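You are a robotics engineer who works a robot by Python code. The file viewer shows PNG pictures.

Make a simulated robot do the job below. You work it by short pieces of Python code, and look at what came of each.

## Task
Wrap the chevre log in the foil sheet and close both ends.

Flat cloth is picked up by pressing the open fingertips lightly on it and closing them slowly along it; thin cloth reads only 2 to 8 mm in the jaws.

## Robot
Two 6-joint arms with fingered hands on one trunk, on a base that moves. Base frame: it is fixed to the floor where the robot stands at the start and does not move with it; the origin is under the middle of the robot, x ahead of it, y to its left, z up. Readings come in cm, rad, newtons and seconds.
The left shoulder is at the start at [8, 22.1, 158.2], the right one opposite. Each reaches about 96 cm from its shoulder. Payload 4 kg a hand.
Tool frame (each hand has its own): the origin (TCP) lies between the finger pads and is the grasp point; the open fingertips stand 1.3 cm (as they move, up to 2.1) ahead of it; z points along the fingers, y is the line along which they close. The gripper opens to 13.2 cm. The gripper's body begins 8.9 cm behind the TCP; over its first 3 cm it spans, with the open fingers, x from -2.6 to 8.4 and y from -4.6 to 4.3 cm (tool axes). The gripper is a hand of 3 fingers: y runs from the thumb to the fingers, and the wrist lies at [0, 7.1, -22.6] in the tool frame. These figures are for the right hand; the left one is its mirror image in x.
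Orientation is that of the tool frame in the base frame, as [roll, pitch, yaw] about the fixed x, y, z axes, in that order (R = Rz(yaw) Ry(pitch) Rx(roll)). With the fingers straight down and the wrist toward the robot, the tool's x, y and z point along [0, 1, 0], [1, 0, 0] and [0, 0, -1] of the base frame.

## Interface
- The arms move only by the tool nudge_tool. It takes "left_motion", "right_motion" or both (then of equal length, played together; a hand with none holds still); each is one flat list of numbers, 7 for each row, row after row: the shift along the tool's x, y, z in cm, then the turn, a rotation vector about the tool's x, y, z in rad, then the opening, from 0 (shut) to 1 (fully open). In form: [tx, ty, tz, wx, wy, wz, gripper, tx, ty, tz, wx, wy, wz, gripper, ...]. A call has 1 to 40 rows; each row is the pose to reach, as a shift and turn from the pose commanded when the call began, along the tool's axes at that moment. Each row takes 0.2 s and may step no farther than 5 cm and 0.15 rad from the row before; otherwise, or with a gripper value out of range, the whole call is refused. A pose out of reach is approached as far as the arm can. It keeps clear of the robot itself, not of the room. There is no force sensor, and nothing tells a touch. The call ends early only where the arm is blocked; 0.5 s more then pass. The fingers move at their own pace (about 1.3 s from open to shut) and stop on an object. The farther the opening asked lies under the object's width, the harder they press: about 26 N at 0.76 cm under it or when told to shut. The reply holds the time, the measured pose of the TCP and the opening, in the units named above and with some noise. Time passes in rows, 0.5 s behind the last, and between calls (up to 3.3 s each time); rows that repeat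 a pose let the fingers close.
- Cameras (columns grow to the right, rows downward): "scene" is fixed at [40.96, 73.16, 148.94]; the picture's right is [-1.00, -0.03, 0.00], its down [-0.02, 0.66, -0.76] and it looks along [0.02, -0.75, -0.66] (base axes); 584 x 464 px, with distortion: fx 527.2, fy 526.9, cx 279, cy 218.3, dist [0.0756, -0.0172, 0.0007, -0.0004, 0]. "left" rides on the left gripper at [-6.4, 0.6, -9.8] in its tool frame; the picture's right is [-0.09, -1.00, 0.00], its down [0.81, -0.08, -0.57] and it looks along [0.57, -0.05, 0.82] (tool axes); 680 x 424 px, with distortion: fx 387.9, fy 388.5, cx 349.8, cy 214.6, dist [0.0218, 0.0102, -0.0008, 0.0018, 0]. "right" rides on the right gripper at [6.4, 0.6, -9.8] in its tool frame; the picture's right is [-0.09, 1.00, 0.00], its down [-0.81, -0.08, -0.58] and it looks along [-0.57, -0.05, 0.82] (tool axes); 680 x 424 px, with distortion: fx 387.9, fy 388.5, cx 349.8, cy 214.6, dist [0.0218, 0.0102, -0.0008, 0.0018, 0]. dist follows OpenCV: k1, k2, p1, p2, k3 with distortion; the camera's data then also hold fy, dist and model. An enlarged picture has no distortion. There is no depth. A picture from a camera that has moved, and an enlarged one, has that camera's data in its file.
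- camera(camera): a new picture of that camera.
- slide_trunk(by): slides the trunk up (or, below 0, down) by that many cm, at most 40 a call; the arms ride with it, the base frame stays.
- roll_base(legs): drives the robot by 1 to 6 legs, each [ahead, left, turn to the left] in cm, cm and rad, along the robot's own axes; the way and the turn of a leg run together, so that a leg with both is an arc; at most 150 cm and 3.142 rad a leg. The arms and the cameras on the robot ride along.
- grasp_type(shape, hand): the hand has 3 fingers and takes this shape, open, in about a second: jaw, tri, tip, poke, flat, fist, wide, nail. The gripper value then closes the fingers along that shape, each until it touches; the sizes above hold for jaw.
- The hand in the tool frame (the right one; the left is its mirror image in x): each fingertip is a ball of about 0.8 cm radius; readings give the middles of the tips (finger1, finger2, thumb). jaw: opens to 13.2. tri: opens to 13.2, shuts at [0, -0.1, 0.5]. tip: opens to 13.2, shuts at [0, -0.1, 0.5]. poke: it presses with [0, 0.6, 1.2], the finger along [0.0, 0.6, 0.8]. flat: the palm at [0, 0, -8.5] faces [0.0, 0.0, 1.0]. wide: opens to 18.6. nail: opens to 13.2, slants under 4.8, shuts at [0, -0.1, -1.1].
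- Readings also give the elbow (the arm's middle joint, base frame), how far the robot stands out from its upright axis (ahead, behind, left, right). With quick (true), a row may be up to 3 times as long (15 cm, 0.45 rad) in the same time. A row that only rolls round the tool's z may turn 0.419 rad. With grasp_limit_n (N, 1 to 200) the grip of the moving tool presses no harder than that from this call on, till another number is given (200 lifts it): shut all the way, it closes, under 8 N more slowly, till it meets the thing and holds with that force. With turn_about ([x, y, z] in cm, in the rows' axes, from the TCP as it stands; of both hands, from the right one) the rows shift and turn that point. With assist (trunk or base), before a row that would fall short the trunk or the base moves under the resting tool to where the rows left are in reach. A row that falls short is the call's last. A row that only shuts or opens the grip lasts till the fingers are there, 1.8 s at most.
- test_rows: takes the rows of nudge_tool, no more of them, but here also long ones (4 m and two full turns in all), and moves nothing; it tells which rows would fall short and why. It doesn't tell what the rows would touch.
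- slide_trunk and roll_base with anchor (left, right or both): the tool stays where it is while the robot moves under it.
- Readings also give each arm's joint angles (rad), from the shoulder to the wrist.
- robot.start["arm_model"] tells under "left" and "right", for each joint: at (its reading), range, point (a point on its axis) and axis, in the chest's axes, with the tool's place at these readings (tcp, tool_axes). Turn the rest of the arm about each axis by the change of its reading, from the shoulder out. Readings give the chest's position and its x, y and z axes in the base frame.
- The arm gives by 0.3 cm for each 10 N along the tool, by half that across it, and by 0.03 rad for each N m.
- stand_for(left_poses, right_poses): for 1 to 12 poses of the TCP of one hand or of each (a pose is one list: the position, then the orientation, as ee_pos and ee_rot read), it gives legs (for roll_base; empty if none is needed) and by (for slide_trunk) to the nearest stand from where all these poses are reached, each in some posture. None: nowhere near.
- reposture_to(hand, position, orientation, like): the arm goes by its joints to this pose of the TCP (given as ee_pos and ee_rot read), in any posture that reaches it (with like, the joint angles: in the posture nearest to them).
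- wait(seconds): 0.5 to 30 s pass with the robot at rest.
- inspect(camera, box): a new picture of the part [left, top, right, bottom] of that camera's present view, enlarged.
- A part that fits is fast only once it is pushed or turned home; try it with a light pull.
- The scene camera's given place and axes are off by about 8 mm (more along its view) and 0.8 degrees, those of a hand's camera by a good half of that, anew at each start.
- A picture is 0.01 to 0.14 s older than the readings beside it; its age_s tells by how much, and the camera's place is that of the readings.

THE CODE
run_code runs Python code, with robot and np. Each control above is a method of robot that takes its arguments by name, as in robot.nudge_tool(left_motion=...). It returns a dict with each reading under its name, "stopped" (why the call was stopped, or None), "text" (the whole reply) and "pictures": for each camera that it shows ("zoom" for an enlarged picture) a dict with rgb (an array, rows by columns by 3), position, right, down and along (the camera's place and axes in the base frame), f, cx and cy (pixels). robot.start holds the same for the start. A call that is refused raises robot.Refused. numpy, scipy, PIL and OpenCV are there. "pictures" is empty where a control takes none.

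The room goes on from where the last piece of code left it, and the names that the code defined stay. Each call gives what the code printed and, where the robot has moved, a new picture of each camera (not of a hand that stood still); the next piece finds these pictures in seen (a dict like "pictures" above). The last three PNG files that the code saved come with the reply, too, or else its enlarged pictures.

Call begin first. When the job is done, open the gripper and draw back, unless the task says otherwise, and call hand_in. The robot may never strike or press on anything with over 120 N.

Request:
begin()

```text
The code runs in /workdir/runs/start0.
t: 0.0
left_ee_pos: [72.87, 22.11, 108.4]
left_ee_rot: [2.643, 0.0, 1.571]
left_finger_gap: 13.19
left_shape: jaw
left_fingertips: [[-1.17, 7.38, 0.45], [1.18, 7.35, 0.5], [-0.04, -7.5, 0.46]]
left_joint angles: [0.0, 0.639, 0.0, 1.089, 0.0, -1.923, 0.0]
left_elbow: [33.67, 22.18, 130.12]
right_ee_pos: [67.3, -11.54, 108.29]
right_ee_rot: [-3.141, -0.001, 1.571]
right_finger_gap: 13.17
right_shape: jaw
right_fingertips: [[1.23, 7.43, 0.55], [-1.27, 7.44, 0.52], [-0.04, -7.47, 0.4]]
right_joint angles: [-0.159, 1.058, 0.0, 0.267, 0.112, -2.014, 0.169]
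right_elbow: [42.3, -16.64, 143.12]
trunk travel left (down, up): [-83.4, 0.6]
robot x, y, heading: [0.18, 0.03, 0.001]
stands out: [80.7, 29.0, 29.3, 30.2]
chest position: [0.68, 0.05, 158.18]
chest axes: [[1.0, 0.0, -0.0039], [0.0, 1.0, -0.0003], [0.0039, 0.0003, 1.0]]
at 0 s; pictures: scene, right, left
```

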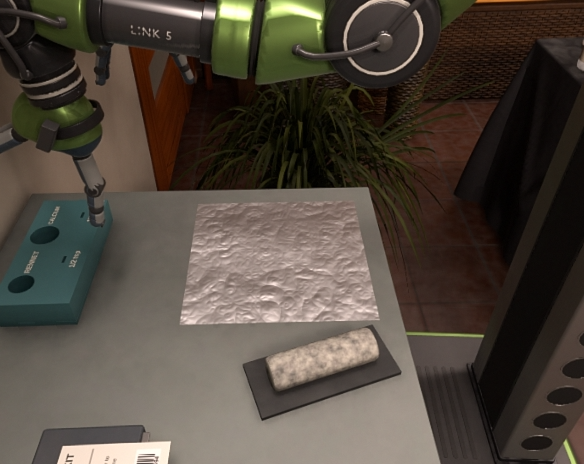

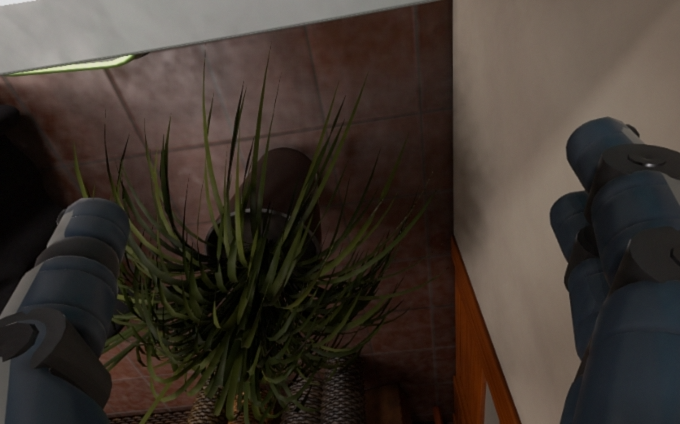

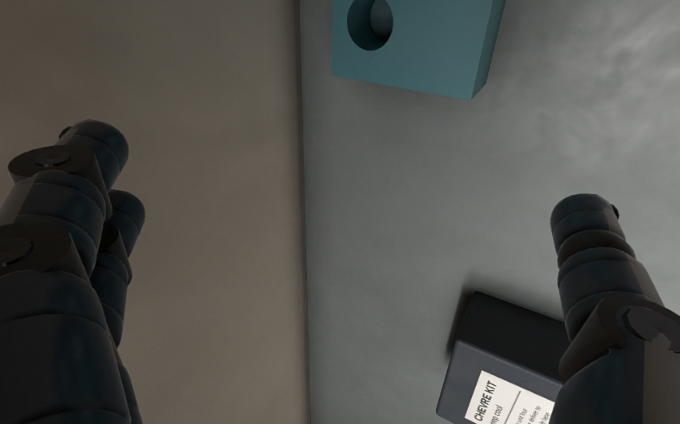

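```python
import json
s=robot.start
for k,v in s.items():
    if k not in('pictures','text'): print(k,v)
for c,p in s['pictures'].items():
    print(c,{k:v for k,v in p.items() if k!='rgb'})
r=robot.inspect(camera='scene',box=[160,180,420,430])
print({k:v for k,v in r['pictures']['zoom'].items() if k!='rgb'}, r['pictures']['zoom']['rgb'].shape)
```

```text
stopped None
t 0.0
left_ee_pos [72.87, 22.11, 108.4]
left_ee_rot [2.643, 0.0, 1.571]
left_finger_gap 13.19
left_shape jaw
left_fingertips [[-1.17, 7.38, 0.45], [1.18, 7.35, 0.5], [-0.04, -7.5, 0.46]]
left_joint angles [0.0, 0.639, 0.0, 1.089, 0.0, -1.923, 0.0]
left_elbow [33.67, 22.18, 130.12]
right_ee_pos [67.3, -11.54, 108.29]
right_ee_rot [-3.141, -0.001, 1.571]
right_finger_gap 13.17
right_shape jaw
right_fingertips [[1.23, 7.43, 0.55], [-1.27, 7.44, 0.52], [-0.04, -7.47, 0.4]]
right_joint angles [-0.159, 1.058, 0.0, 0.267, 0.112, -2.014, 0.169]
right_elbow [42.3, -16.64, 143.12]
trunk travel left (down, up) [-83.4, 0.6]
robot x, y, heading [0.18, 0.03, 0.001]
stands out [80.7, 29.0, 29.3, 30.2]
chest position [0.68, 0.05, 158.18]
chest axes [[1.0, 0.0, -0.0039], [0.0, 1.0, -0.0003], [0.0039, 0.0003, 1.0]]
arm_model {'left': {'at': [0.0, 0.63809, 0.0, 1.08961, 0.0, -1.923, 0.0], 'range': [[-1.8675, 1.8675], [-1.15192, 2.16421], [0.0, 0.0], [0.03491, 2.56563], [-2.86234, 2.86234], [-2.00713, 2.00713], [-3.00197, 3.00197]], 'point': [[7.34, 22.03, 10.41], [7.38, 22.03, 0.05], [14.11, 22.03, -8.96], [32.87, 22.04, -27.71], [44.28, 22.04, -29.7], [67.24, 22.04, -25.97], [65.91, 22.04, -32.84]], 'axis': [[-0.0039, -0.0003, 1.0], [0.0, -1.0, -0.0003], [0.0, 0.0, 0.0], [0.0, -1.0, -0.0003], [-0.9871, 0.0001, -0.1603], [0.0, -1.0, -0.0004], [0.1901, -0.0004, 0.9818]], 'slides': [False, False, False, False, False, False, False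], 'tcp': [72.01, 22.05, -49.13], 'tool_axes': [[0.0, 1.0, 0.0004], [0.8743, -0.0002, 0.4854], [0.4854, 0.0003, -0.8743]]}, 'right': {'at': [-0.15813, 1.05819, 0.0, 0.26773, 0.11188, -2.01341, 0.16982], 'range': [[-1.8675, 1.8675], [-1.15192, 2.16421], [0.0, 0.0], [0.03491, 2.56563], [-2.86234, 2.86234], [-2.00713, 2.00713], [-3.00197, 3.00197]], 'point': [[7.34, -22.14, 10.4], [7.38, -22.14, 0.04], [17.08, -20.59, -5.44], [41.55, -16.69, -14.91], [51.15, -15.16, -21.21], [73.45, -11.61, -26.76], [68.98, -11.61, -32.15]], 'axis': [[0.0039, 0.0003, -1.0], [0.1574, -0.9875, 0.0003], [0.0, 0.0, 0.0], [0.1574, -0.9875, 0.0003], [0.959, 0.1528, -0.2386], [0.1302, -0.9856, -0.1081], [-0.6382, 0.0002, -0.7699]], 'slides': [False, False, False, False, False, False, False], 'tcp': [66.52, -11.6, -49.36], 'tool_axes': [[0.0, 1.0, 0.0003], [1.0, 0.0, 0.006], [0.006, 0.0003, -1.0]]}}
scene {'position': array([ 40.96,  73.16, 148.94]), 'right': array([-0.9995, -0.0318,  0.    ]), 'down': array([-0.0208,  0.6553, -0.7551]), 'along': array([ 0.024 , -0.7547, -0.6556]), 'f': 527.2, 'cx': 279.0, 'cy': 218.3, 'fy': 526.9, 'dist': array([ 0.0756, -0.0172,  0.0007, -0.0004,  0.    ]), 'model': 'radial', 'age_s': 0.053}
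right {'position': array([ 67.98,  -5.29, 118.16]), 'right': array([ 0.9956, -0.0939, -0.0021]), 'down': array([-0.0756, -0.8144,  0.5753]), 'along': array([-0.0557, -0.5726, -0.8179]), 'f': 387.9, 'cx': 349.8, 'cy': 214.6, 'fy': 388.5, 'dist': array([ 0.0218,  0.0102, -0.0008,  0.0018,  0.    ]), 'model': 'radial', 'age_s': 0.027}
left {'position': array([ 68.61,  15.59, 117.36]), 'right': array([-0.8746, -0.0918, -0.4761]), 'down': array([-0.3408,  0.815 ,  0.4688]), 'along': array([ 0.3451,  0.5722, -0.744 ]), 'f': 387.9, 'cx': 349.8, 'cy': 214.6, 'fy': 388.5, 'dist': array([ 0.0218,  0.0102, -0.0008,  0.0018,  0.    ]), 'model': 'radial', 'age_s': 0.024}
{'position': array([ 40.96,  73.16, 148.94]), 'right': array([-0.9995, -0.0318,  0.    ]), 'down': array([-0.0208,  0.6553, -0.7551]), 'along': array([ 0.024 , -0.7547, -0.6556]), 'f': 983.9, 'cx': 271.6, 'cy': 71.5, 'age_s': 0.053} (462, 584, 3)
at 0 s; pictures: 002_zoom.png
```

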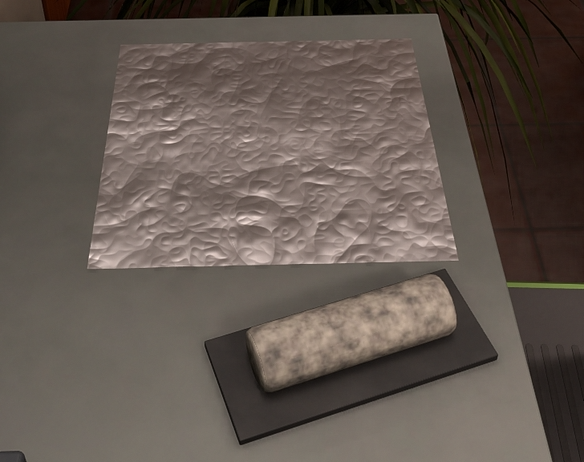

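```python
import cv2
from PIL import Image
from scipy.spatial.transform import Rotation as Ro
np.set_printoptions(precision=2,suppress=True,linewidth=150)
def ray(p,u,v):
    if 'dist' in p and p['dist'] is not None:
        K=np.array([[p['f'],0,p['cx']],[0,p.get('fy',p['f']),p['cy']],[0,0,1.]])
        x,y=cv2.undistortPoints(np.array([[[u,v]]],float),K,np.array(p['dist']))[0,0]
    else:
        x=(u-p['cx'])/p['f'];y=(v-p['cy'])/p['f']
    d=x*np.array(p['right'])+y*np.array(p['down'])+np.array(p['along'])
    return np.array(p['position'],float),d/np.linalg.norm(d)
def onz(p,u,v,z):
    o,d=ray(p,u,v);return o+d*(z-o[2])/d[2]
def tri(obs):
    A=np.zeros((3,3));b=np.zeros(3);rs=[ray(*o) for o in obs]
    for o,d in rs:
        M=np.eye(3)-np.outer(d,d);A+=M;b+=M@o
    X=np.linalg.solve(A,b)
    return X,[round(float(np.linalg.norm(np.cross(X-o,d))),2) for o,d in rs]
def proj(p,X):
    X=np.atleast_2d(X)-p['position']
    c=np.stack([X@p['right'],X@p['down'],X@p['along']],1)
    K=np.array([[p['f'],0,p['cx']],[0,p.get('fy',p['f']),p['cy']],[0,0,1.]])
    dist=np.array(p['dist']) if 'dist' in p and p['dist'] is not None else np.zeros(5)
    return cv2.projectPoints(c,np.zeros(3),np.zeros(3),K,dist)[0][:,0]
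S0=s['pictures']['scene'];L0=s['pictures']['left']
for z in (80,85,90,95):
    print(z,[onz(S0,*uv,z) for uv in [(198,204),(355,201),(379,319),(180,324),(369,188),(437,463),(78,322)]])
print(tri([(S0,78,322),(L0,472,99)]),tri([(S0,76,304),(L0,472,99)]),tri([(S0,78,322),(L0,487,85)]))
z1=robot.inspect(camera='scene',box=[0,170,200,464])['pictures']['zoom']
z2=robot.inspect(camera='left',box=[300,0,680,424])['pictures']['zoom']
```

```text
80 [array([ 60.26, -10.16,  80.  ]), array([ 27.93, -12.17,  80.  ]), array([26.42, 18.28, 80.  ]), array([58.61, 20.3 , 80.  ]), array([ 24.63, -16.66,  80.  ]), array([21.71, 40.99, 80.  ]), array([74.98, 20.25, 80.  ])]
85 [array([58.86, -4.11, 85.  ]), array([28.88, -5.98, 85.  ]), array([27.47, 22.26, 85.  ]), array([57.33, 24.13, 85.  ]), array([ 25.81, -10.15,  85.  ]), array([23.11, 43.32, 85.  ]), array([72.52, 24.09, 85.  ])]
90 [array([57.46,  1.93, 90.  ]), array([29.82,  0.21, 90.  ]), array([28.53, 26.24, 90.  ]), array([56.05, 27.97, 90.  ]), array([26.99, -3.64, 90.  ]), array([24.5 , 45.66, 90.  ]), array([70.05, 27.93, 90.  ])]
95 [array([56.06,  7.97, 95.  ]), array([30.77,  6.4 , 95.  ]), array([29.58, 30.22, 95.  ]), array([54.77, 31.8 , 95.  ]), array([28.18,  2.88, 95.  ]), array([25.9 , 47.99, 95.  ]), array([67.58, 31.77, 95.  ])]
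(array([73.11, 24.62, 85.57]), [0.84, 0.84]) (array([72.75, 23.76, 88.67]), [0.68, 0.68]) (array([73.  , 23.8 , 84.57]), [0.27, 0.27])
at 0 s; pictures: 003_zoom.png, 004_zoom.png
```

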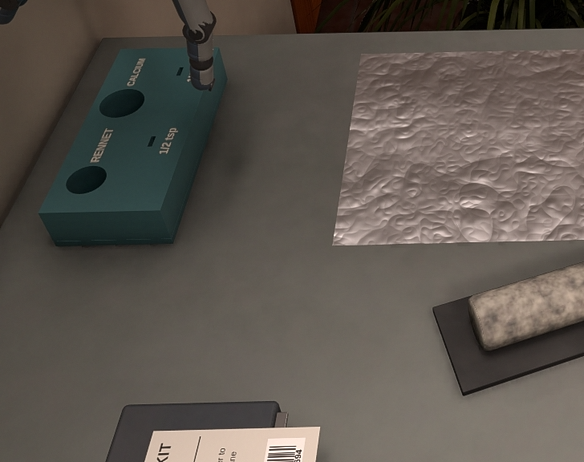

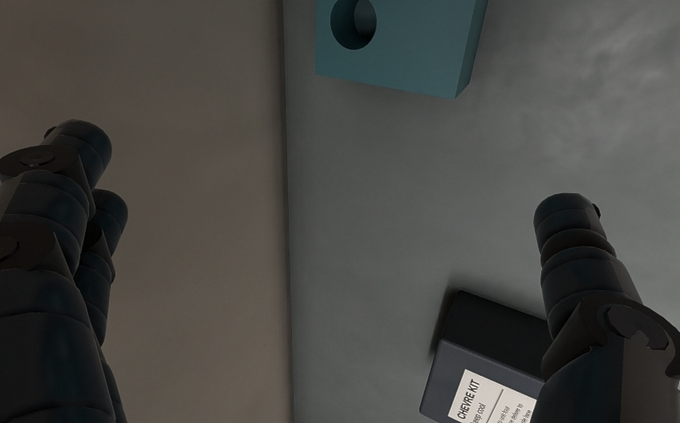

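```python
def Rm(rpy): return Ro.from_euler('xyz',rpy).as_matrix()
def rpy(R): return Ro.from_matrix(R).as_euler('xyz')
RD=np.array([[0,1,0],[1,0,0],[0,0,-1.]]).T
def rot(ax,deg):
    a={'x':[1,0,0],'y':[0,1,0],'z':[0,0,1]}[ax] if isinstance(ax,str) else ax
    a=np.array(a,float);a/=np.linalg.norm(a)
    return Ro.from_rotvec(a*np.radians(deg)).as_matrix()
cmd={};last={'r':s}
def sync(r=None,hands=('left','right')):
    r=r or last['r']
    for h in hands:
        g=cmd[h][2] if h in cmd else 1.0
        cmd[h]=[np.array(r[h+'_ee_pos'],float),Rm(r[h+'_ee_rot']),g]
sync(s)
def interp(h,wps,step=3.0,astep=0.12,start=None):
    p,R,g=start or cmd[h];out=[]
    for w in wps:
        p2=p if w[0] is None else np.array(w[0],float);R2=R if len(w)<2 or w[1] is None else w[1];g2=g if len(w)<3 or w[2] is None else w[2]
        rv=Ro.from_matrix(R.T@R2).as_rotvec()
        n=max(1,int(np.ceil(np.linalg.norm(p2-p)/step-1e-9)),int(np.ceil(np.linalg.norm(rv)/astep-1e-9)))
        if len(w)>3: n=max(n,w[3])
        for i in range(1,n+1):
            t=i/n;out.append((p+(p2-p)*t,R@Ro.from_rotvec(rv*t).as_matrix(),g+(g2-g)*t))
        p,R,g=p2,R2,g2
    return out
def rows(h,poses):
    p,R,g=cmd[h];o=[]
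    for p2,R2,g2 in poses:
        o+=list(R.T@(p2-p))+list(Ro.from_matrix(R.T@R2).as_rotvec())+[float(np.clip(g2,0,1))]
    return [float(x) for x in o]
def report(r,hands=('left','right')):
    for h in hands:
        p=np.array(r[h+'_ee_pos']);R=Rm(r[h+'_ee_rot'])
        print(h,'pos',p,'err',p-cmd[h][0],'rerr',np.degrees(Ro.from_matrix(R@cmd[h][1].T).as_rotvec()),'gap',r[h+'_finger_gap'],'q',r[h+'_joint angles'])
    if r.get('stopped'): print('STOPPED',r['stopped'])
def play(L=None,Rr=None,quiet=False,**kw):
    P={}
    if L: P['left']=list(L)
    if Rr: P['right']=list(Rr)
    n=max(len(v) for v in P.values())
    for h in P: P[h]+= [P[h][-1]]*(n-len(P[h]))
    for i in range(0,n,40):
        a={h+'_motion':rows(h,P[h][i:i+40]) for h in P}
        r=robot.nudge_tool(**a,**kw);last['r']=r
        if r['stopped']:
            print('STOPPED:',r['stopped']);print(r['text'][:600])
            for h in P: cmd[h][2]=P[h][i:i+40][-1][2]
            sync(r,tuple(P));break
        for h in P: cmd[h]=list(P[h][i:i+40][-1])
    if not quiet: report(r,tuple(P))
    return r
def go(h,*wps,step=3.0,astep=0.12,**kw):
    ps=interp(h,wps,step,astep)
    return play(L=ps,**kw) if h=='left' else play(Rr=ps,**kw)
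def go2(lw,rw,step=3.0,astep=0.12,**kw):
    return play(interp('left',lw,step,astep),interp('right',rw,step,astep),**kw)
def test(h,*wps):
    ps=interp(h,wps,1000,1000)
    r=robot.test_rows(**{h+'_motion':rows(h,ps)});print(r['text']);return r
def cam(c): return robot.camera(camera=c)['pictures'][c]
def zoom(c,box): return robot.inspect(camera=c,box=box)['pictures']['zoom']
test('left',([42,22,108],RD))
test('right',([45,-11,108],RD))
```

```text
left hand would fall short: row 1 (row 1: joint 5 at its end (1 is at the shoulder); short by 27.9 cm and 0.436 rad; no clear posture reaches the last pose from here; it does with the base 42.4 cm ahead and 42.4 to the left; with assist the robot looks for a place from which the rows are in reach)
left fingertips at the last pose, as now bent (base frame): [[49.2, 20.8, 107.6], [49.2, 23.2, 107.6], [34.3, 22.0, 107.7]]
right hand would fall short: row 1 (row 1: joint 5 at its end (1 is at the shoulder); short by 22.3 cm and 0.0 rad; no clear posture reaches the last pose from here; it does with the base 42.4 cm ahead and 42.4 to the left; with assist the robot looks for a place from which the rows are in reach)
right fingertips at the last pose, as now bent (base frame): [[52.0, -9.9, 107.7], [52.0, -12.3, 107.7], [37.1, -11.1, 107.8]]
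at 0 s; pictures: scene
```

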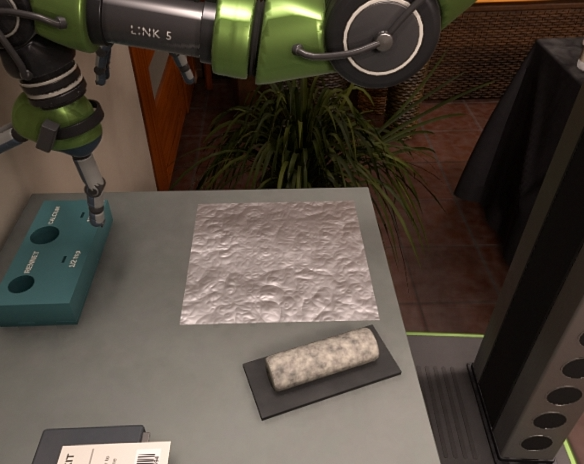

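```python
from scipy.optimize import least_squares
AM=s['arm_model']
def fkc(h,q,full=False):
    m=AM[h];R=np.eye(3);t=np.zeros(3);pts=[]
    for i in range(7):
        a=np.array(m['axis'][i],float);p=np.array(m['point'][i],float)
        pts.append(R@p+t)
        if np.linalg.norm(a)<.5: continue
        Ri=Ro.from_rotvec(a/np.linalg.norm(a)*(q[i]-m['at'][i])).as_matrix()
        t=R@(p-Ri@p)+t;R=R@Ri
    out=(R@np.array(m['tcp'])+t,R@np.array(m['tool_axes']).T)
    return out+(np.array(pts),) if full else out
def chest(r=None):
    r=r or last['r'];return np.array(r['chest position'],float),np.array(r['chest axes'],float).T
def fk(h,q,ch=None):
    c,C=ch or chest();p,R,pts=fkc(h,q,True);return C@p+c,C@R,pts@C.T+c
IDX=[0,1,3,4,5,6]
def ik(h,p,R,ch=None,q0=None):
    c,C=ch or chest();pc=C.T@(np.array(p)-c);Rc=C.T@R
    m=AM[h];lo=np.array(m['range'])[IDX,0];hi=np.array(m['range'])[IDX,1]
    q0=np.array(q0 if q0 is not None else last['r'][h+'_joint angles'])
    def f(x):
        q=np.zeros(7);q[IDX]=x;a,B=fkc(h,q)
        return np.r_[a-pc,20*Ro.from_matrix(B@Rc.T).as_rotvec()]
    so=least_squares(f,np.clip(q0[IDX],lo+1e-3,hi-1e-3),bounds=(lo,hi),max_nfev=60)
    q=np.zeros(7);q[IDX]=so.x
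    return q,float(np.linalg.norm(so.fun)),float(np.min(np.minimum(so.x-lo,hi-so.x)))
for h in('left','right'):
    print(fk(h,s[h+'_joint angles']))
for z in (87,100,110):
  for dz in (0,-15,-30):
    print('z',z,'dz',dz,[ (x,)+tuple(np.round(ik('left',[x,22,z],RD,ch=(np.array([0.68,0,158.18+dz]),np.eye(3)))[1:],2)) for x in (30,40,50,60,70,80)])
```

```text
(array([ 72.53,  22.09, 108.8 ]), array([[ 0.  ,  0.88,  0.48],
       [ 1.  , -0.  ,  0.  ],
       [ 0.  ,  0.48, -0.88]]), array([[  8.06,  22.08, 168.55],
       [  8.06,  22.08, 158.19],
       [ 14.76,  22.08, 149.16],
       [ 33.47,  22.08, 130.36],
       [ 44.87,  22.08, 128.33],
       [ 67.84,  22.08, 131.97],
       [ 66.49,  22.08, 125.11]]))
(array([ 66.95, -11.51, 108.54]), array([[-0.,  1.,  0.],
       [ 1.,  0.,  0.],
       [ 0.,  0., -1.]]), array([[  8.06, -22.09, 168.56],
       [  8.06, -22.09, 158.2 ],
       [ 17.74, -20.53, 152.68],
       [ 42.16, -16.62, 143.11],
       [ 51.73, -15.08, 136.76],
       [ 74.  , -11.51, 131.1 ],
       [ 69.5 , -11.52, 125.74]]))
z 87 dz 0 [(30, np.float64(0.8), np.float64(0.0)), (40, np.float64(0.63), np.float64(0.0)), (50, np.float64(0.0), np.float64(0.1)), (60, np.float64(3.0), np.float64(0.18)), (70, np.float64(8.54), np.float64(0.18)), (80, np.float64(14.55), np.float64(0.18))]
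z 87 dz -15 [(30, np.float64(7.64), np.float64(0.0)), (40, np.float64(8.81), np.float64(0.0)), (50, np.float64(8.7), np.float64(0.0)), (60, np.float64(2.67), np.float64(0.0)), (70, np.float64(3.07), np.float64(0.18)), (80, np.float64(9.13), np.float64(0.18))]
z 87 dz -30 [(30, np.float64(13.28), np.float64(0.0)), (40, np.float64(15.08), np.float64(0.0)), (50, np.float64(15.73), np.float64(0.0)), (60, np.float64(14.89), np.float64(0.0)), (70, np.float64(0.72), np.float64(0.0)), (80, np.float64(5.88), np.float64(0.09))]
z 100 dz 0 [(30, np.float64(6.84), np.float64(0.0)), (40, np.float64(7.9), np.float64(0.0)), (50, np.float64(7.6), np.float64(0.0)), (60, np.float64(1.82), np.float64(0.0)), (70, np.float64(3.67), np.float64(0.18)), (80, np.float64(9.72), np.float64(0.18))]
z 100 dz -15 [(30, np.float64(12.47), np.float64(0.0)), (40, np.float64(14.28), np.float64(0.0)), (50, np.float64(14.86), np.float64(0.0)), (60, np.float64(13.91), np.float64(0.0)), (70, np.float64(0.09), np.float64(0.0)), (80, np.float64(6.2), np.float64(0.12))]
z 100 dz -30 [(30, np.float64(21.75), np.float64(0.0)), (40, np.float64(20.83), np.float64(0.0)), (50, np.float64(21.24), np.float64(0.0)), (60, np.float64(20.66), np.float64(0.0)), (70, np.float64(7.76), np.float64(0.0)), (80, np.float64(4.9), np.float64(0.0))]
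z 110 dz 0 [(30, np.float64(10.67), np.float64(0.0)), (40, np.float64(12.24), np.float64(0.0)), (50, np.float64(12.63), np.float64(0.0)), (60, np.float64(5.08), np.float64(0.0)), (70, np.float64(0.99), np.float64(0.02)), (80, np.float64(7.15), np.float64(0.18))]
z 110 dz -15 [(30, np.float64(18.08), np.float64(0.0)), (40, np.float64(18.33), np.float64(0.0)), (50, np.float64(19.13), np.float64(0.0)), (60, np.float64(18.52), np.float64(0.0)), (70, np.float64(5.22), np.float64(0.0)), (80, np.float64(4.98), np.float64(0.0))]
z 110 dz -30 [(30, np.float64(29.45), np.float64(0.0)), (40, np.float64(26.7), np.float64(0.0)), (50, np.float64(25.49), np.float64(0.0)), (60, np.float64(24.76), np.float64(0.0)), (70, np.float64(12.13), np.float64(0.0)), (80, np.float64(6.86), np.float64(0.0))]
at 0 s; pictures: none, as the robot has not moved
```

```python
import time
def fkc_fast_setup(h):
    m=AM[h];A=[];P=[]
    for i in IDX:
        a=np.array(m['axis'][i],float);A.append(a/np.linalg.norm(a));P.append(np.array(m['point'][i],float))
    T=np.array(m['tool_axes']).T;u,_,vt=np.linalg.svd(T)
    return np.array(A),np.array(P),np.array(m['at'])[IDX],np.array(m['tcp'],float),u@vt,np.array(m['range'])[IDX]
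KS={h:fkc_fast_setup(h) for h in AM}
def rodr(a,t):
    K=np.array([[0,-a[2],a[1]],[a[2],0,-a[0]],[-a[1],a[0],0]]);return np.eye(3)+np.sin(t)*K+(1-np.cos(t))*K@K
def fkj(h,x):
    A,P,at,tcp,T,_=KS[h];R=np.eye(3);t=np.zeros(3);ax=[];pt=[]
    for i in range(6):
        ax.append(R@A[i]);pt.append(R@P[i]+t)
        Ri=rodr(A[i],x[i]-at[i]);t=R@(P[i]-Ri@P[i])+t;R=R@Ri
    p=R@tcp+t;ax=np.array(ax);pt=np.array(pt)
    J=np.vstack([np.cross(ax,p-pt).T,20*ax.T])
    return p,R@T,J,pt
def ik(h,p,R,ch=None,q0=None,it=60):
    c,C=ch or chest();pc=C.T@(np.array(p,float)-c);Rc=C.T@R
    lo,hi=KS[h][5].T
    x=np.array(q0 if q0 is not None else last['r'][h+'_joint angles'],float)[IDX]
    for k in range(it):
        a,B,J,_=fkj(h,x);e=np.r_[pc-a,20*cv2.Rodrigues(Rc@B.T)[0][:,0]]
        if np.linalg.norm(e)<0.02:break
        dx=J.T@np.linalg.solve(J@J.T+1.0*np.eye(6),e);mx=np.abs(dx).max()
        if mx>0.4: dx*=0.4/mx
        x=np.clip(x+dx,lo,hi)
    q=np.zeros(7);q[IDX]=x
    return q,float(np.linalg.norm(e)),float(np.min(np.minimum(x-lo,hi-x)))
SEEDS=[[0,0.5,0,1.0,a,b,c] for a,b in((0,-1.2),(1.2,-1.2),(-1.2,-1.2),(2.4,1.2),(-2.4,1.2)) for c in(-2,0,2)]
def ikall(h,p,R,ch=None):
    out=[]
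    for sd in SEEDS:
        q,e,m=ik(h,p,R,ch,sd,40)
        if e<0.1 and not any(np.abs(q-o[0]).max()<0.05 for o in out): out.append((q,m))
    return sorted(out,key=lambda o:-o[1])
t0=time.time()
for dz in (0,-15):
  for x in (35,50,65):
    print('dz',dz,'x',x)
    for yaw in range(-180,180,30):
        o=ikall('left',[x,15,88],rot('z',yaw)@RD,ch=(np.array([0.68,0,158.18+dz]),np.eye(3)))
        print('   ',yaw,[(q,round(m,2)) for q,m in o[:2]])
print(time.time()-t0)
```

```text
dz 0 x 35
    -180 [(array([-0.34, -0.41,  0.  ,  1.74, -0.34, -0.69, -2.61]), 0.4), (array([-0.34, -0.41,  0.  ,  1.74,  2.8 ,  0.7 ,  0.54]), 0.06)]
    -150 [(array([-0.47, -0.35,  0.  ,  1.7 , -0.67, -1.04, -1.88]), 0.8), (array([-0.47, -0.35,  0.  ,  1.7 ,  2.47,  1.04,  1.26]), 0.4)]
    -120 [(array([-0.52, -0.26,  0.  ,  1.63, -0.71, -1.41, -1.45]), 0.59), (array([-0.52, -0.26,  0.  ,  1.63,  2.44,  1.41,  1.69]), 0.43)]
    -90 [(array([-0.49, -0.17,  0.  ,  1.55, -0.61, -1.72, -1.08]), 0.28), (array([-0.49, -0.17,  0.  ,  1.55,  2.53,  1.72,  2.07]), 0.28)]
    -60 [(array([-0.41, -0.1 ,  0.  ,  1.48,  2.72,  1.95,  2.46]), 0.06), (array([-0.41, -0.1 ,  0.  ,  1.48, -0.42, -1.95, -0.68]), 0.06)]
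    -30 []
    0 []
    30 [(array([-0.11, -0.1 ,  0.  ,  1.48,  0.42, -1.95,  0.67]), 0.06), (array([-0.11, -0.1 ,  0.  ,  1.48, -2.72,  1.95, -2.47]), 0.06)]
    60 [(array([-0.03, -0.17,  0.  ,  1.55,  0.61, -1.73,  1.07]), 0.28), (array([-0.03, -0.17,  0.  ,  1.55, -2.53,  1.73, -2.07]), 0.28)]
    90 [(array([ 0.  , -0.26,  0.  ,  1.63,  0.71, -1.42,  1.44]), 0.59), (array([ 0.  , -0.26,  0.  ,  1.63, -2.43,  1.42, -1.7 ]), 0.43)]
    120 [(array([-0.04, -0.35,  0.  ,  1.7 ,  0.68, -1.05,  1.88]), 0.8), (array([-0.04, -0.35,  0.  ,  1.7 , -2.46,  1.05, -1.27]), 0.4)]
    150 [(array([-0.17, -0.41,  0.  ,  1.74,  0.36, -0.7 ,  2.59]), 0.41), (array([-0.17, -0.41,  0.  ,  1.74, -2.79,  0.7 , -0.55]), 0.08)]
dz 0 x 50
    -180 [(array([-0.2 , -0.03,  0.  ,  1.41, -0.2 , -0.71, -2.84]), 0.17)]
    -150 [(array([-0.29,  0.01,  0.  ,  1.36, -0.61, -0.95, -2.08]), 0.92), (array([-0.29,  0.01,  0.  ,  1.36,  2.53,  0.95,  1.06]), 0.33)]
    -120 [(array([-0.33,  0.11,  0.  ,  1.25, -0.72, -1.29, -1.58]), 0.72), (array([-0.33,  0.11,  0.  ,  1.25,  2.43,  1.29,  1.56]), 0.44)]
    -90 [(array([-0.33,  0.22,  0.  ,  1.11, -0.65, -1.59, -1.17]), 0.42), (array([-0.33,  0.22,  0.  ,  1.11,  2.49,  1.59,  1.97]), 0.37)]
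    -60 [(array([-0.28,  0.32,  0.  ,  0.96, -0.47, -1.8 , -0.75]), 0.21), (array([-0.28,  0.32,  0.  ,  0.96,  2.67,  1.8 ,  2.39]), 0.19)]
    -30 [(array([-0.22,  0.39,  0.  ,  0.85, -0.21, -1.91, -0.31]), 0.1)]
    0 [(array([-0.14,  0.41,  0.  ,  0.83,  0.1 , -1.93,  0.14]), 0.08)]
    30 [(array([-0.07,  0.35,  0.  ,  0.91,  0.39, -1.85,  0.59]), 0.16), (array([-0.07,  0.35,  0.  ,  0.91, -2.76,  1.85, -2.55]), 0.11)]
    60 [(array([-0.02,  0.26,  0.  ,  1.05,  0.6 , -1.67,  1.02]), 0.33), (array([-0.02,  0.26,  0.  ,  1.05, -2.54,  1.67, -2.12]), 0.32)]
    90 [(array([ 0.  ,  0.15,  0.  ,  1.2 ,  0.71, -1.4 ,  1.43]), 0.6), (array([ 0.  ,  0.15,  0.  ,  1.2 , -2.43,  1.4 , -1.71]), 0.43)]
    120 [(array([-0.02,  0.04,  0.  ,  1.33,  0.67, -1.07,  1.88]), 0.93), (array([-0.02,  0.04,  0.  ,  1.33, -2.47,  1.07, -1.26]), 0.4)]
    150 [(array([-0.1 , -0.02,  0.  ,  1.4 ,  0.39, -0.77,  2.52]), 0.48), (array([-0.1 , -0.02,  0.  ,  1.4 , -2.75,  0.77, -0.62]), 0.11)]
dz 0 x 65
    -180 [(array([-0.14,  0.44,  0.  ,  0.77, -0.18, -0.53, -2.88]), 0.12)]
    -150 [(array([-0.21,  0.52,  0.  ,  0.64, -0.69, -0.73, -1.98]), 0.6), (array([-0.21,  0.52,  0.  ,  0.64,  2.45,  0.73,  1.16]), 0.42)]
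    -120 []
    -90 []
    -60 []
    -30 []
    0 []
    30 []
    60 []
    90 []
    120 [(array([-0.02,  0.62,  0.  ,  0.45, -2.33,  0.86, -1.51]), 0.42), (array([-0.02,  0.62,  0.  ,  0.45,  0.82, -0.86,  1.63]), 0.42)]
    150 [(array([-0.07,  0.47,  0.  ,  0.72,  0.51, -0.61,  2.35]), 0.65), (array([-0.07,  0.47,  0.  ,  0.72, -2.63,  0.61, -0.79]), 0.23)]
dz -15 x 35
    -180 [(array([-0.34, -0.46,  0.  ,  2.22, -0.24, -1.1 , -2.76]), 0.24)]
    -150 [(array([-0.47, -0.4 ,  0.  ,  2.17, -0.58, -1.39, -2.15]), 0.39), (array([-0.47, -0.4 ,  0.  ,  2.17,  2.56,  1.39,  0.99]), 0.3)]
    -120 [(array([-0.51, -0.3 ,  0.  ,  2.1 , -0.71, -1.75, -1.73]), 0.26), (array([-0.51, -0.3 ,  0.  ,  2.1 ,  2.43,  1.75,  1.41]), 0.26)]
    -90 []
    -60 []
    -30 []
    0 []
    30 []
    60 []
    90 [(array([ 0.  , -0.3 ,  0.  ,  2.1 ,  0.71, -1.75,  1.72]), 0.26), (array([ 0.  , -0.3 ,  0.  ,  2.1 , -2.43,  1.75, -1.42]), 0.26)]
    120 [(array([-0.04, -0.4 ,  0.  ,  2.17,  0.59, -1.39,  2.14]), 0.39), (array([-0.04, -0.4 ,  0.  ,  2.17, -2.56,  1.39, -1.  ]), 0.31)]
    150 [(array([-0.17, -0.46,  0.  ,  2.22,  0.25, -1.1 ,  2.75]), 0.25)]
dz -15 x 50
    -180 [(array([-0.2 , -0.06,  0.  ,  1.89, -0.14, -1.14, -2.93]), 0.07)]
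    -150 [(array([-0.29, -0.02,  0.  ,  1.84, -0.5 , -1.33, -2.33]), 0.67), (array([-0.29, -0.02,  0.  ,  1.84,  2.64,  1.33,  0.81]), 0.22)]
    -120 [(array([-0.33,  0.07,  0.  ,  1.74, -0.68, -1.63, -1.87]), 0.37), (array([-0.33,  0.07,  0.  ,  1.74,  2.46,  1.63,  1.27]), 0.37)]
    -90 [(array([-0.33,  0.16,  0.  ,  1.62, -0.71, -1.95, -1.46]), 0.06), (array([-0.33,  0.16,  0.  ,  1.62,  2.43,  1.95,  1.68]), 0.06)]
    -60 []
    -30 []
    0 []
    30 []
    60 []
    90 [(array([ 0.  ,  0.1 ,  0.  ,  1.7 ,  0.71, -1.75,  1.72]), 0.26), (array([ 0.  ,  0.1 ,  0.  ,  1.7 , -2.43,  1.75, -1.42]), 0.26)]
    120 [(array([-0.02,  0.01,  0.  ,  1.81,  0.59, -1.44,  2.15]), 0.57), (array([-0.02,  0.01,  0.  ,  1.81, -2.55,  1.44, -0.99]), 0.31)]
    150 [(array([-0.1 , -0.05,  0.  ,  1.88,  0.29, -1.19,  2.7 ]), 0.31), (array([-0.1 , -0.05,  0.  ,  1.88, -2.85,  1.19, -0.45]), 0.01)]
dz -15 x 65
    -180 [(array([-0.14,  0.33,  0.  ,  1.39, -0.1 , -1.03, -2.98]), 0.02)]
    -150 [(array([-0.21,  0.38,  0.  ,  1.32, -0.48, -1.19, -2.35]), 0.65), (array([-0.21,  0.38,  0.  ,  1.32,  2.66,  1.19,  0.79]), 0.2)]
    -120 [(array([-0.24,  0.47,  0.  ,  1.17, -0.67, -1.45, -1.84]), 0.55), (array([-0.24,  0.47,  0.  ,  1.17,  2.47,  1.45,  1.3 ]), 0.39)]
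    -90 [(array([-0.24,  0.6 ,  0.  ,  0.96, -0.68, -1.72, -1.38]), 0.29), (array([-0.24,  0.6 ,  0.  ,  0.96,  2.46,  1.72,  1.76]), 0.29)]
    -60 [(array([-0.21,  0.75,  0.  ,  0.7 , -0.53, -1.92, -0.89]), 0.09), (array([-0.21,  0.75,  0.  ,  0.7 ,  2.61,  1.92,  2.25]), 0.09)]
    -30 [(array([-0.17,  0.9 ,  0.  ,  0.4 , -0.24, -1.96, -0.37]), 0.05)]
    0 [(array([-0.11,  1.  ,  0.  ,  0.21,  0.08, -1.9 ,  0.11]), 0.1)]
    30 [(array([-0.06,  0.83,  0.  ,  0.54,  0.39, -1.96,  0.62]), 0.05), (array([-0.06,  0.83,  0.  ,  0.54, -2.75,  1.96, -2.52]), 0.05)]
    60 [(array([-0.02,  0.68,  0.  ,  0.82,  0.62, -1.84,  1.13]), 0.17), (array([-0.02,  0.68,  0.  ,  0.82, -2.52,  1.84, -2.01]), 0.17)]
    90 [(array([ 0.  ,  0.54,  0.  ,  1.06,  0.7 , -1.6 ,  1.59]), 0.41), (array([ 0.  ,  0.54,  0.  ,  1.06, -2.44,  1.6 , -1.55]), 0.41)]
    120 [(array([-0.02,  0.42,  0.  ,  1.25,  0.61, -1.32,  2.07]), 0.69), (array([-0.02,  0.42,  0.  ,  1.25, -2.54,  1.32, -1.08]), 0.33)]
    150 [(array([-0.07,  0.35,  0.  ,  1.36,  0.32, -1.09,  2.63]), 0.37), (array([-0.07,  0.35,  0.  ,  1.36, -2.82,  1.09, -0.51]), 0.05)]
16.590201139450073
at 0 s; pictures: none, as the robot has not moved
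```

```python
def chk(h,*wps,ch=None,q0=None,start=None,verbose=True,step=3,astep=0.12):
    ps=interp(h,wps,step,astep,start);q=q0 if q0 is not None else last['r'][h+'_joint angles'];worst=(0,9)
    log=[]
    for p,R,g in ps:
        q,e,m=ik(h,p,R,ch,q);log.append((round(e,1),round(m,2)));worst=(max(worst[0],e),min(worst[1],m))
    if verbose: print(h,'worst err %.2f min margin %.2f'%worst,'q end',q, log if worst[0]>0.1 else '')
    return q,worst
def Y(d): return rot('z',d)@RD
RL=cmd['left'][1]
chk('left',([66,22,108],rot('z',90)@RD),([50,25,106],Y(90)))
chk('left',([66,22,108],rot('y',-15)@Y(90)),([50,25,106],Y(100)))
chk('right',([66,-14,108],rot('y',-15)@Y(-90)),([55,-5,106],Y(-100)))
chk('right',([66,-14,108],rot('y',-15)@Y(-45)),([64,-14,108],rot('y',-10)@Y(-90)),([55,-5,106],Y(-100)))
```

```text
left worst err 0.00 min margin 0.04 q end [ 0.23  0.15  0.    1.73  0.74 -1.96  1.6 ] 
left worst err 0.00 min margin 0.07 q end [ 0.24  0.12  0.    1.77  0.73 -1.85  1.73] 
right worst err 2.60 min margin 0.00 q end [-0.22  0.25  0.    1.6   0.64 -1.55  2.05] [(0.9, 0.0), (2.3, 0.0), (2.6, 0.0), (2.3, 0.0), (1.7, 0.0), (0.7, 0.0), (0.0, 0.02), (0.0, 0.07), (0.0, 0.12), (0.0, 0.18), (0.0, 0.24), (0.0, 0.31), (0.0, 0.38), (0.0, 0.46), (0.0, 0.45), (0.0, 0.45), (0.0, 0.45), (0.0, 0.46), (0.0, 0.46)]
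right worst err 3.52 min margin 0.00 q end [-0.22  0.25  0.    1.6   0.64 -1.55  2.05] [(2.5, 0.0), (3.5, 0.0), (3.4, 0.0), (2.7, 0.0), (1.6, 0.0), (0.2, 0.0), (0.0, 0.05), (0.0, 0.09), (0.0, 0.13), (0.0, 0.17), (0.0, 0.22), (0.0, 0.27), (0.0, 0.33), (0.0, 0.38), (0.0, 0.39), (0.0, 0.41), (0.0, 0.42), (0.0, 0.44), (0.0, 0.46)]
at 0 s; pictures: none, as the robot has not moved
```

```python
print(onz(L0,302,200,85),onz(L0,308,400,85))
print([onz(S0,*uv,85) for uv in [(369,188),(437,463),(30,194)]])
q,w=chk('right',([67,-12,108],rot('y',-20)@RD),([64,-12,108],rot('y',-20)@Y(-90)),([55,-5,106],Y(-100)))
if w[0]<0.5:
    go2([([66,22,108],rot('y',-15)@Y(90)),([52,28,106],Y(100))],[([67,-12,108],rot('y',-20)@RD),([64,-12,108],rot('y',-20)@Y(-90)),([58,0,106],Y(-100))])
```

```text
[90.05 41.04 85.  ] [87.71 82.34 85.  ]
[array([ 25.81, -10.15,  85.  ]), array([23.11, 43.32, 85.  ]), array([91.34, -6.07, 85.  ])]
right worst err 3.97 min margin 0.00 q end [-0.22  0.25  0.    1.6   0.64 -1.55  2.05] [(4.0, 0.0), (3.9, 0.0), (2.5, 0.0), (2.3, 0.0), (1.8, 0.0), (1.1, 0.0), (0.3, 0.0), (0.0, 0.02), (0.0, 0.06), (0.0, 0.11), (0.0, 0.16), (0.0, 0.21), (0.0, 0.27), (0.0, 0.33), (0.0, 0.39), (0.0, 0.46), (0.0, 0.53), (0.0, 0.51), (0.0, 0.49), (0.0, 0.47), (0.0, 0.46)]
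at 0 s; pictures: none, as the robot has not moved
```

```python
def jpath(h,p,R,g=None,qseed=None,via=None):
    q0=np.array(last['r'][h+'_joint angles']);ch=chest()
    q1,e,m=ik(h,p,R,ch,qseed if qseed is not None else q0,200)
    assert e<0.1,('unreachable',e,q1)
    p0,R0,g0=cmd[h];g=g0 if g is None else g
    a0,B0,_=fk(h,q0,ch);dp=p0-a0;dR=Ro.from_matrix(R0@B0.T).as_rotvec()
    for n in range(2,80):
        out=[];ok=True;pp,RR=p0,R0
        for i in range(1,n+1):
            t=i/n;a,B,_=fk(h,q0+(q1-q0)*t,ch);a=a+dp*(1-t);B=Ro.from_rotvec(dR*(1-t)).as_matrix()@B
            u,_,vt=np.linalg.svd(B);B=u@vt
            if i==n: a,B=np.array(p,float),R
            if np.linalg.norm(a-pp)>3.5 or np.linalg.norm(Ro.from_matrix(RR.T@B).as_rotvec())>0.125: ok=False;break
            out.append((a,B,g0+(g-g0)*t));pp,RR=a,B
        if ok:break
    P=np.array([o[0] for o in out]);print(h,'n',n,'q1',q1,'margin %.2f'%m,'box',P.min(0),P.max(0))
    return out
pr=jpath('right',[58,0,106],Y(-100),qseed=[-0.22,0.25,0,1.6,0.64,-1.55,2.05])
pl=jpath('left',[52,28,106],Y(100),qseed=[0.24,0.12,0,1.77,0.73,-1.85,1.73])
print(rpy(pr[-1][1]))
```

```text
right n 16 q1 [-0.3   0.36  0.    1.44  0.61 -1.46  2.08] margin 0.55 box [ 58.   -11.18 104.23] [ 69.37   0.   107.42]
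left n 16 q1 [ 0.29  0.19  0.    1.68  0.73 -1.87  1.68] margin 0.13 box [ 52.    23.15 105.46] [ 72.26  29.36 108.08]
[ 3.14  0.   -0.17]
at 0 s; pictures: none, as the robot has not moved
```

```python
r=play(pl,pr)
print(r['chest position'])
```

```text
left pos [ 51.71  27.92 106.11] err [-0.29 -0.08  0.11] rerr [-0.06  0.16 -0.23] gap 13.19 q [0.293, 0.176, 0.0, 1.71, 0.737, -1.888, 1.688]
right pos [ 57.64  -0.08 105.94] err [-0.36 -0.08 -0.06] rerr [-0.2   0.04  0.2 ] gap 13.17 q [-0.305, 0.344, 0.0, 1.473, 0.607, -1.471, 2.093]
[0.52, 0.15, 158.01]
at 5 s; pictures: scene, right, left
```

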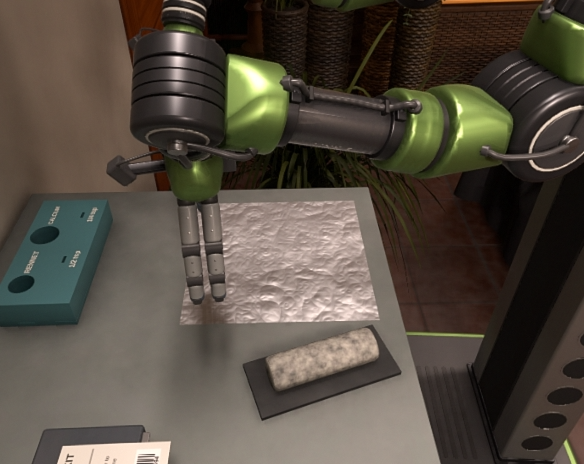

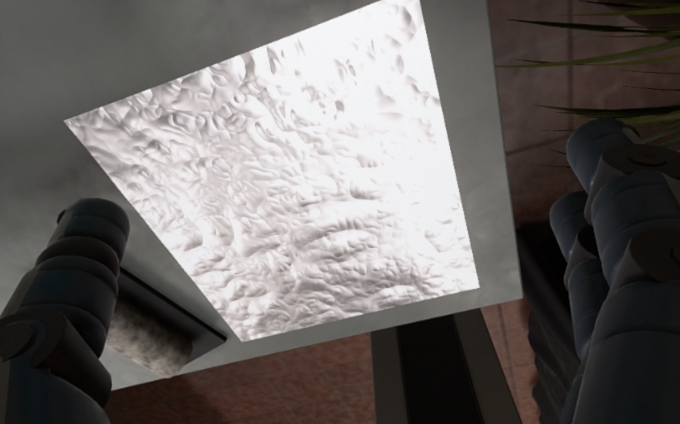

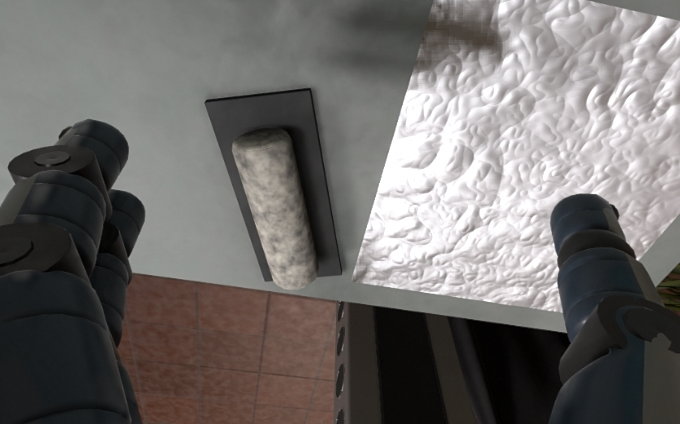

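```python
S1,R1,L1=seen['scene'],seen['right'],seen['left']
print('foil near-left',tri([(S1,379,319.5),(R1,241.5,342),(L1,352,283)]),tri([(R1,241.5,342),(L1,352,283)]))
print('foil near-right',tri([(S1,355,201),(R1,479.5,288)]))
print('foil far-left',tri([(S1,180,324),(R1,64,121)]))
print('table corner',tri([(S1,369,187.5),(R1,523,298)]))
print('slate',tri([(S1,243.5,362),(L1,310,88)]),tri([(S1,262,417),(L1,205,100)]),tri([(S1,373,324.5),(L1,341,273),(R1,227,338)]))
for z in (84.5,85,85.5):
    print(z,'R',[onz(R1,*uv,z) for uv in [(241.5,342),(479.5,288),(64,121),(523,298)]],'L',onz(L1,352,283,z))
zl=zoom('left',[170,70,400,310]);zs=zoom('scene',[235,310,410,430])
```

```text
foil near-left (array([27.58, 21.76, 84.83]), [0.39, 0.33, 0.59]) (array([28.57, 21.43, 85.78]), [0.03, 0.03])
foil near-right (array([28.54, -7.48, 84.03]), [0.23, 0.23])
foil far-left (array([57.65, 24.04, 84.79]), [0.28, 0.28])
table corner (array([ 25.34, -12.25,  83.81]), [0.26, 0.26])
slate (array([47.47, 30.08, 84.35]), [0.14, 0.14]) (array([44.34, 38.2 , 84.5 ]), [0.09, 0.09]) (array([28.74, 23.14, 84.94]), [0.29, 0.41, 0.31])
84.5 R [array([27.01, 22.43, 84.5 ]), array([28.77, -7.53, 84.5 ]), array([57.86, 24.36, 84.5 ]), array([ 25.82, -12.2 ,  84.5 ])] L [27.36 21.09 84.5 ]
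85 R [array([27.6 , 22.05, 85.  ]), array([29.33, -7.44, 85.  ]), array([57.95, 23.94, 85.  ]), array([ 26.43, -12.04,  85.  ])] L [27.85 21.23 85.  ]
85.5 R [array([28.19, 21.66, 85.5 ]), array([29.89, -7.34, 85.5 ]), array([58.05, 23.53, 85.5 ]), array([ 27.04, -11.87,  85.5 ])] L [28.33 21.36 85.5 ]
at 5 s; pictures: 010_zoom.png, 011_zoom.png
```

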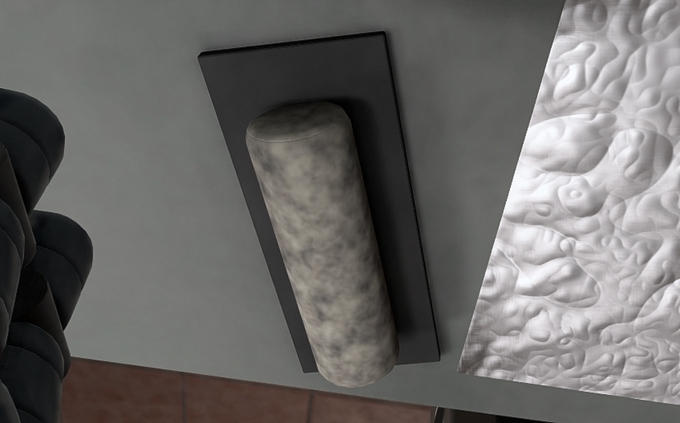

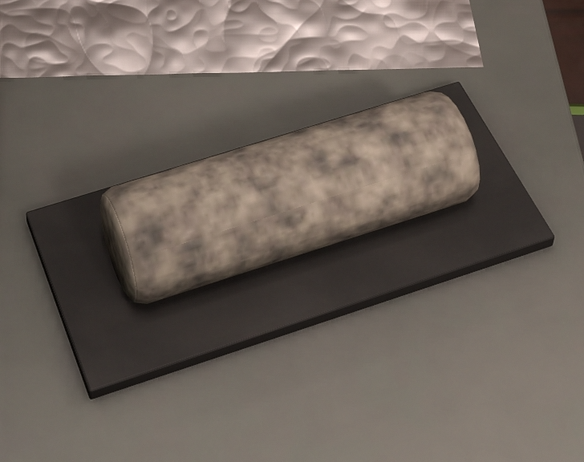

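```python
sync()
chk('left',([55,33,96],Y(100)),([55,33,85],Y(100)))
go('left',([55,33,96],Y(100),0.3),([55,33,87.2],Y(100),0.3))
def tipsW(h,r=None):
    r=r or last['r'];return np.array(r[h+'_ee_pos'])+np.array(r[h+'_fingertips'])@Rm(r[h+'_ee_rot']).T
def probe(h,zs,thr=0.25):
    e0=None
    for z in zs:
        p=cmd[h][0].copy();p[2]=z
        r=go(h,(p,),quiet=True);e=np.array(r[h+'_ee_pos'])-cmd[h][0]
        if e0 is None:e0=e
        print('%.2f'%z,e,'tips z',tipsW(h)[:,2],'gap',r[h+'_finger_gap'],np.array(r[h+'_fingertips'])[:,2])
        if e[2]-e0[2]>thr or r['stopped']:break
probe('left',np.arange(87.0,84.4,-0.25))
```

```text
left worst err 0.02 min margin 0.17 q end [ 0.37  0.47  0.    0.64  0.7  -1.34  1.12] 
left pos [54.87 33.23 87.1 ] err [-0.13  0.23 -0.1 ] rerr [-0.08 -0.07  0.23] gap 3.86 q [0.38, 0.387, 0.0, 0.846, 0.693, -1.433, 1.199]
87.00 [-0.03  0.25 -0.01] tips z [86.49 86.42 86.64] gap 3.93 [0.49 0.56 0.36]
86.75 [0.05 0.15 0.17] tips z [86.42 86.35 86.57] gap 3.93 [0.49 0.56 0.36]
86.50 [-0.03  0.23  0.04] tips z [86.05 85.97 86.18] gap 3.93 [0.49 0.56 0.36]
86.25 [0.15 0.3  0.16] tips z [85.92 85.84 86.06] gap 3.98 [0.49 0.56 0.36]
86.00 [0.15 0.28 0.39] tips z [85.89 85.82 86.04] gap 4.0 [0.49 0.56 0.36]
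at 9 s; pictures: scene, left
```

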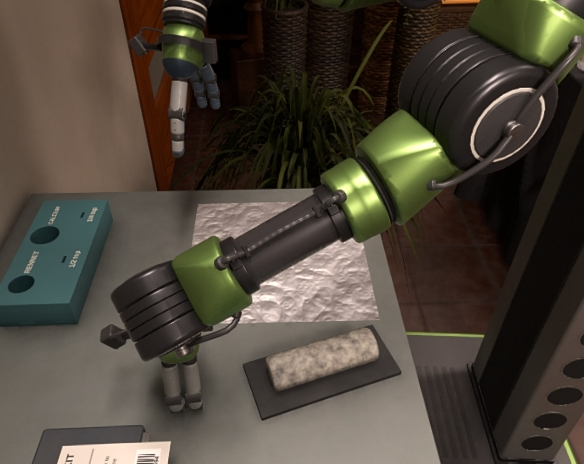

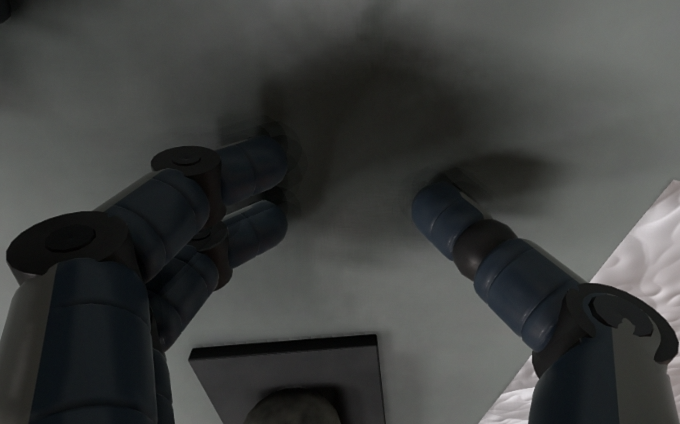

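```python
probe('left',[85.8,85.6],thr=1)
go('left',([55,33,92],None,0.3))
TZ=85.05
# silhouette points of log
sil=[(zs,[(130,181),(200,160),(300,131),(400,101),(170,294),(250,270),(350,240),(450,210)]),
     (zl,[(251,165),(268,225),(290,290),(312,355),(353,135),(368,210),(383,280),(396,340)])]
def res(x):
    c=np.array([36,x[0],x[1]]);a=np.array([np.cos(x[2]),np.sin(x[2]),0]);o_=[]
    for p,uvs in sil:
        for uv in uvs:
            o,d=ray(p,*uv);n=np.cross(d,a);n/=np.linalg.norm(n);o_.append(abs((c-o)@n)-x[3])
    return o_
so=least_squares(res,[30,88,0.35,2.4]);print(so.x,np.degrees(so.x[2]),so.fun)
for z in (85.5,):
    print('slate L',[onz(zl,*uv,z) for uv in [(198,55),(385,33),(440,358),(303,372)]])
    print('slate S',[onz(zs,*uv,z) for uv in [(27,213),(90,394),(553,238),(458,83)]])
print('ends S',onz(zs,112,245,88),onz(zs,468,140,88),'L',onz(zl,298,122,88),onz(zl,355,372,88))
```

```text
85.80 [0.15 0.3  0.57] tips z [85.89 85.88 86.01] gap 4.02 [0.49 0.49 0.36]
85.60 [0.16 0.26 0.79] tips z [85.9  85.93 86.  ] gap 3.96 [0.49 0.45 0.39]
left pos [55.2  33.01 92.05] err [0.2  0.01 0.05] rerr [ 0.04 -0.11  0.23] gap 4.01 q [0.374, 0.326, 0.0, 1.091, 0.686, -1.573, 1.321]
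[30.42 86.57  0.37  2.41] 21.157084626802956 [-0.04 -0.03 -0.06 -0.05 -0.12 -0.07 -0.01  0.05  0.05  0.13  0.04 -0.05  0.05  0.02  0.04  0.07]
slate L [array([44.75, 37.98, 85.5 ]), array([47.91, 30.07, 85.5 ]), array([29.5 , 22.82, 85.5 ]), array([26.15, 30.68, 85.5 ])]
slate S [array([47.29, 31.07, 85.5 ]), array([44.22, 38.97, 85.5 ]), array([25.62, 31.57, 85.5 ]), array([28.72, 23.79, 85.5 ])]
ends S [43.58 34.08 88.  ] [29.08 28.65 88.  ] L [43.93 32.91 88.  ] [29.53 27.76 88.  ]
at 12 s; pictures: scene, left
```

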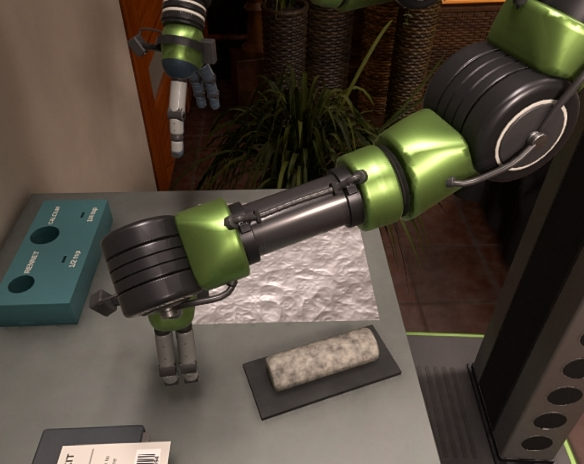

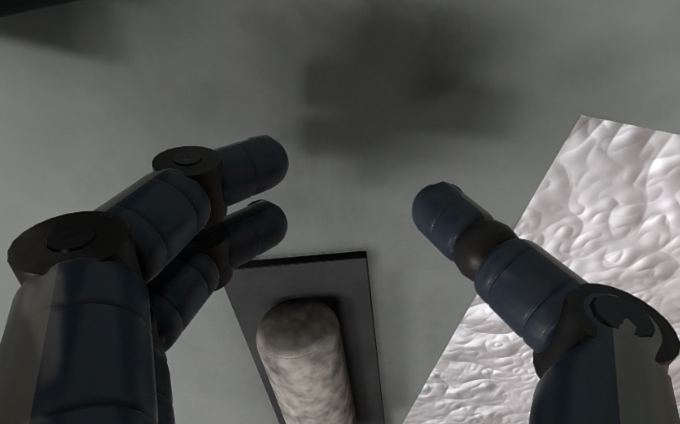

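```python
TZ=85.1
V={'S0':('scene',S0),'R1':('right',R1),'L1':('left',L1),'L2':('left',seen['left']),'S2':('scene',seen['scene'])}
tipS2=tipsW('left')
def save(p,name,scale=1,box=None,marks=None):
    im=np.ascontiguousarray(p['rgb']).copy()
    if box: im=im[box[1]:box[3],box[0]:box[2]]
    ox,oy=(box[0],box[1]) if box else (0,0)
    im=cv2.resize(im,None,fx=scale,fy=scale,interpolation=cv2.INTER_CUBIC)
    if marks is not None:
        for u,v in marks: cv2.circle(im,(int(round((u-ox+.5)*scale)),int(round((v-oy+.5)*scale))),2,(255,0,0),-1)
    Image.fromarray(im).save(name)
chk('left',([48,31,100],Y(115)))
chk('right',([56,12,103],Y(-120)))
go('left',([55,33,99],None,1.0),([47,33,101],Y(115),1.0))
V['L3']=('left',cam('left'))
go('right',([58,6,104],Y(-110)))
```

```text
left worst err 0.00 min margin 0.34 q end [ 0.39  0.05  0.    1.68  0.7  -1.66  1.71] 
right worst err 0.00 min margin 0.42 q end [-0.56  0.4   0.    1.29  0.35 -1.08  2.59] 
left pos [ 47.01  33.04 101.21] err [0.01 0.04 0.21] rerr [-0.16 -0.14  0.07] gap 13.17 q [0.452, 0.04, 0.0, 1.733, 0.71, -1.731, 1.691]
right pos [ 57.91   6.08 104.3 ] err [-0.09  0.08  0.3 ] rerr [-0.09  0.03 -0.05] gap 13.17 q [-0.424, 0.384, 0.0, 1.363, 0.504, -1.257, 2.311]
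at 15 s; pictures: scene, right, left
```

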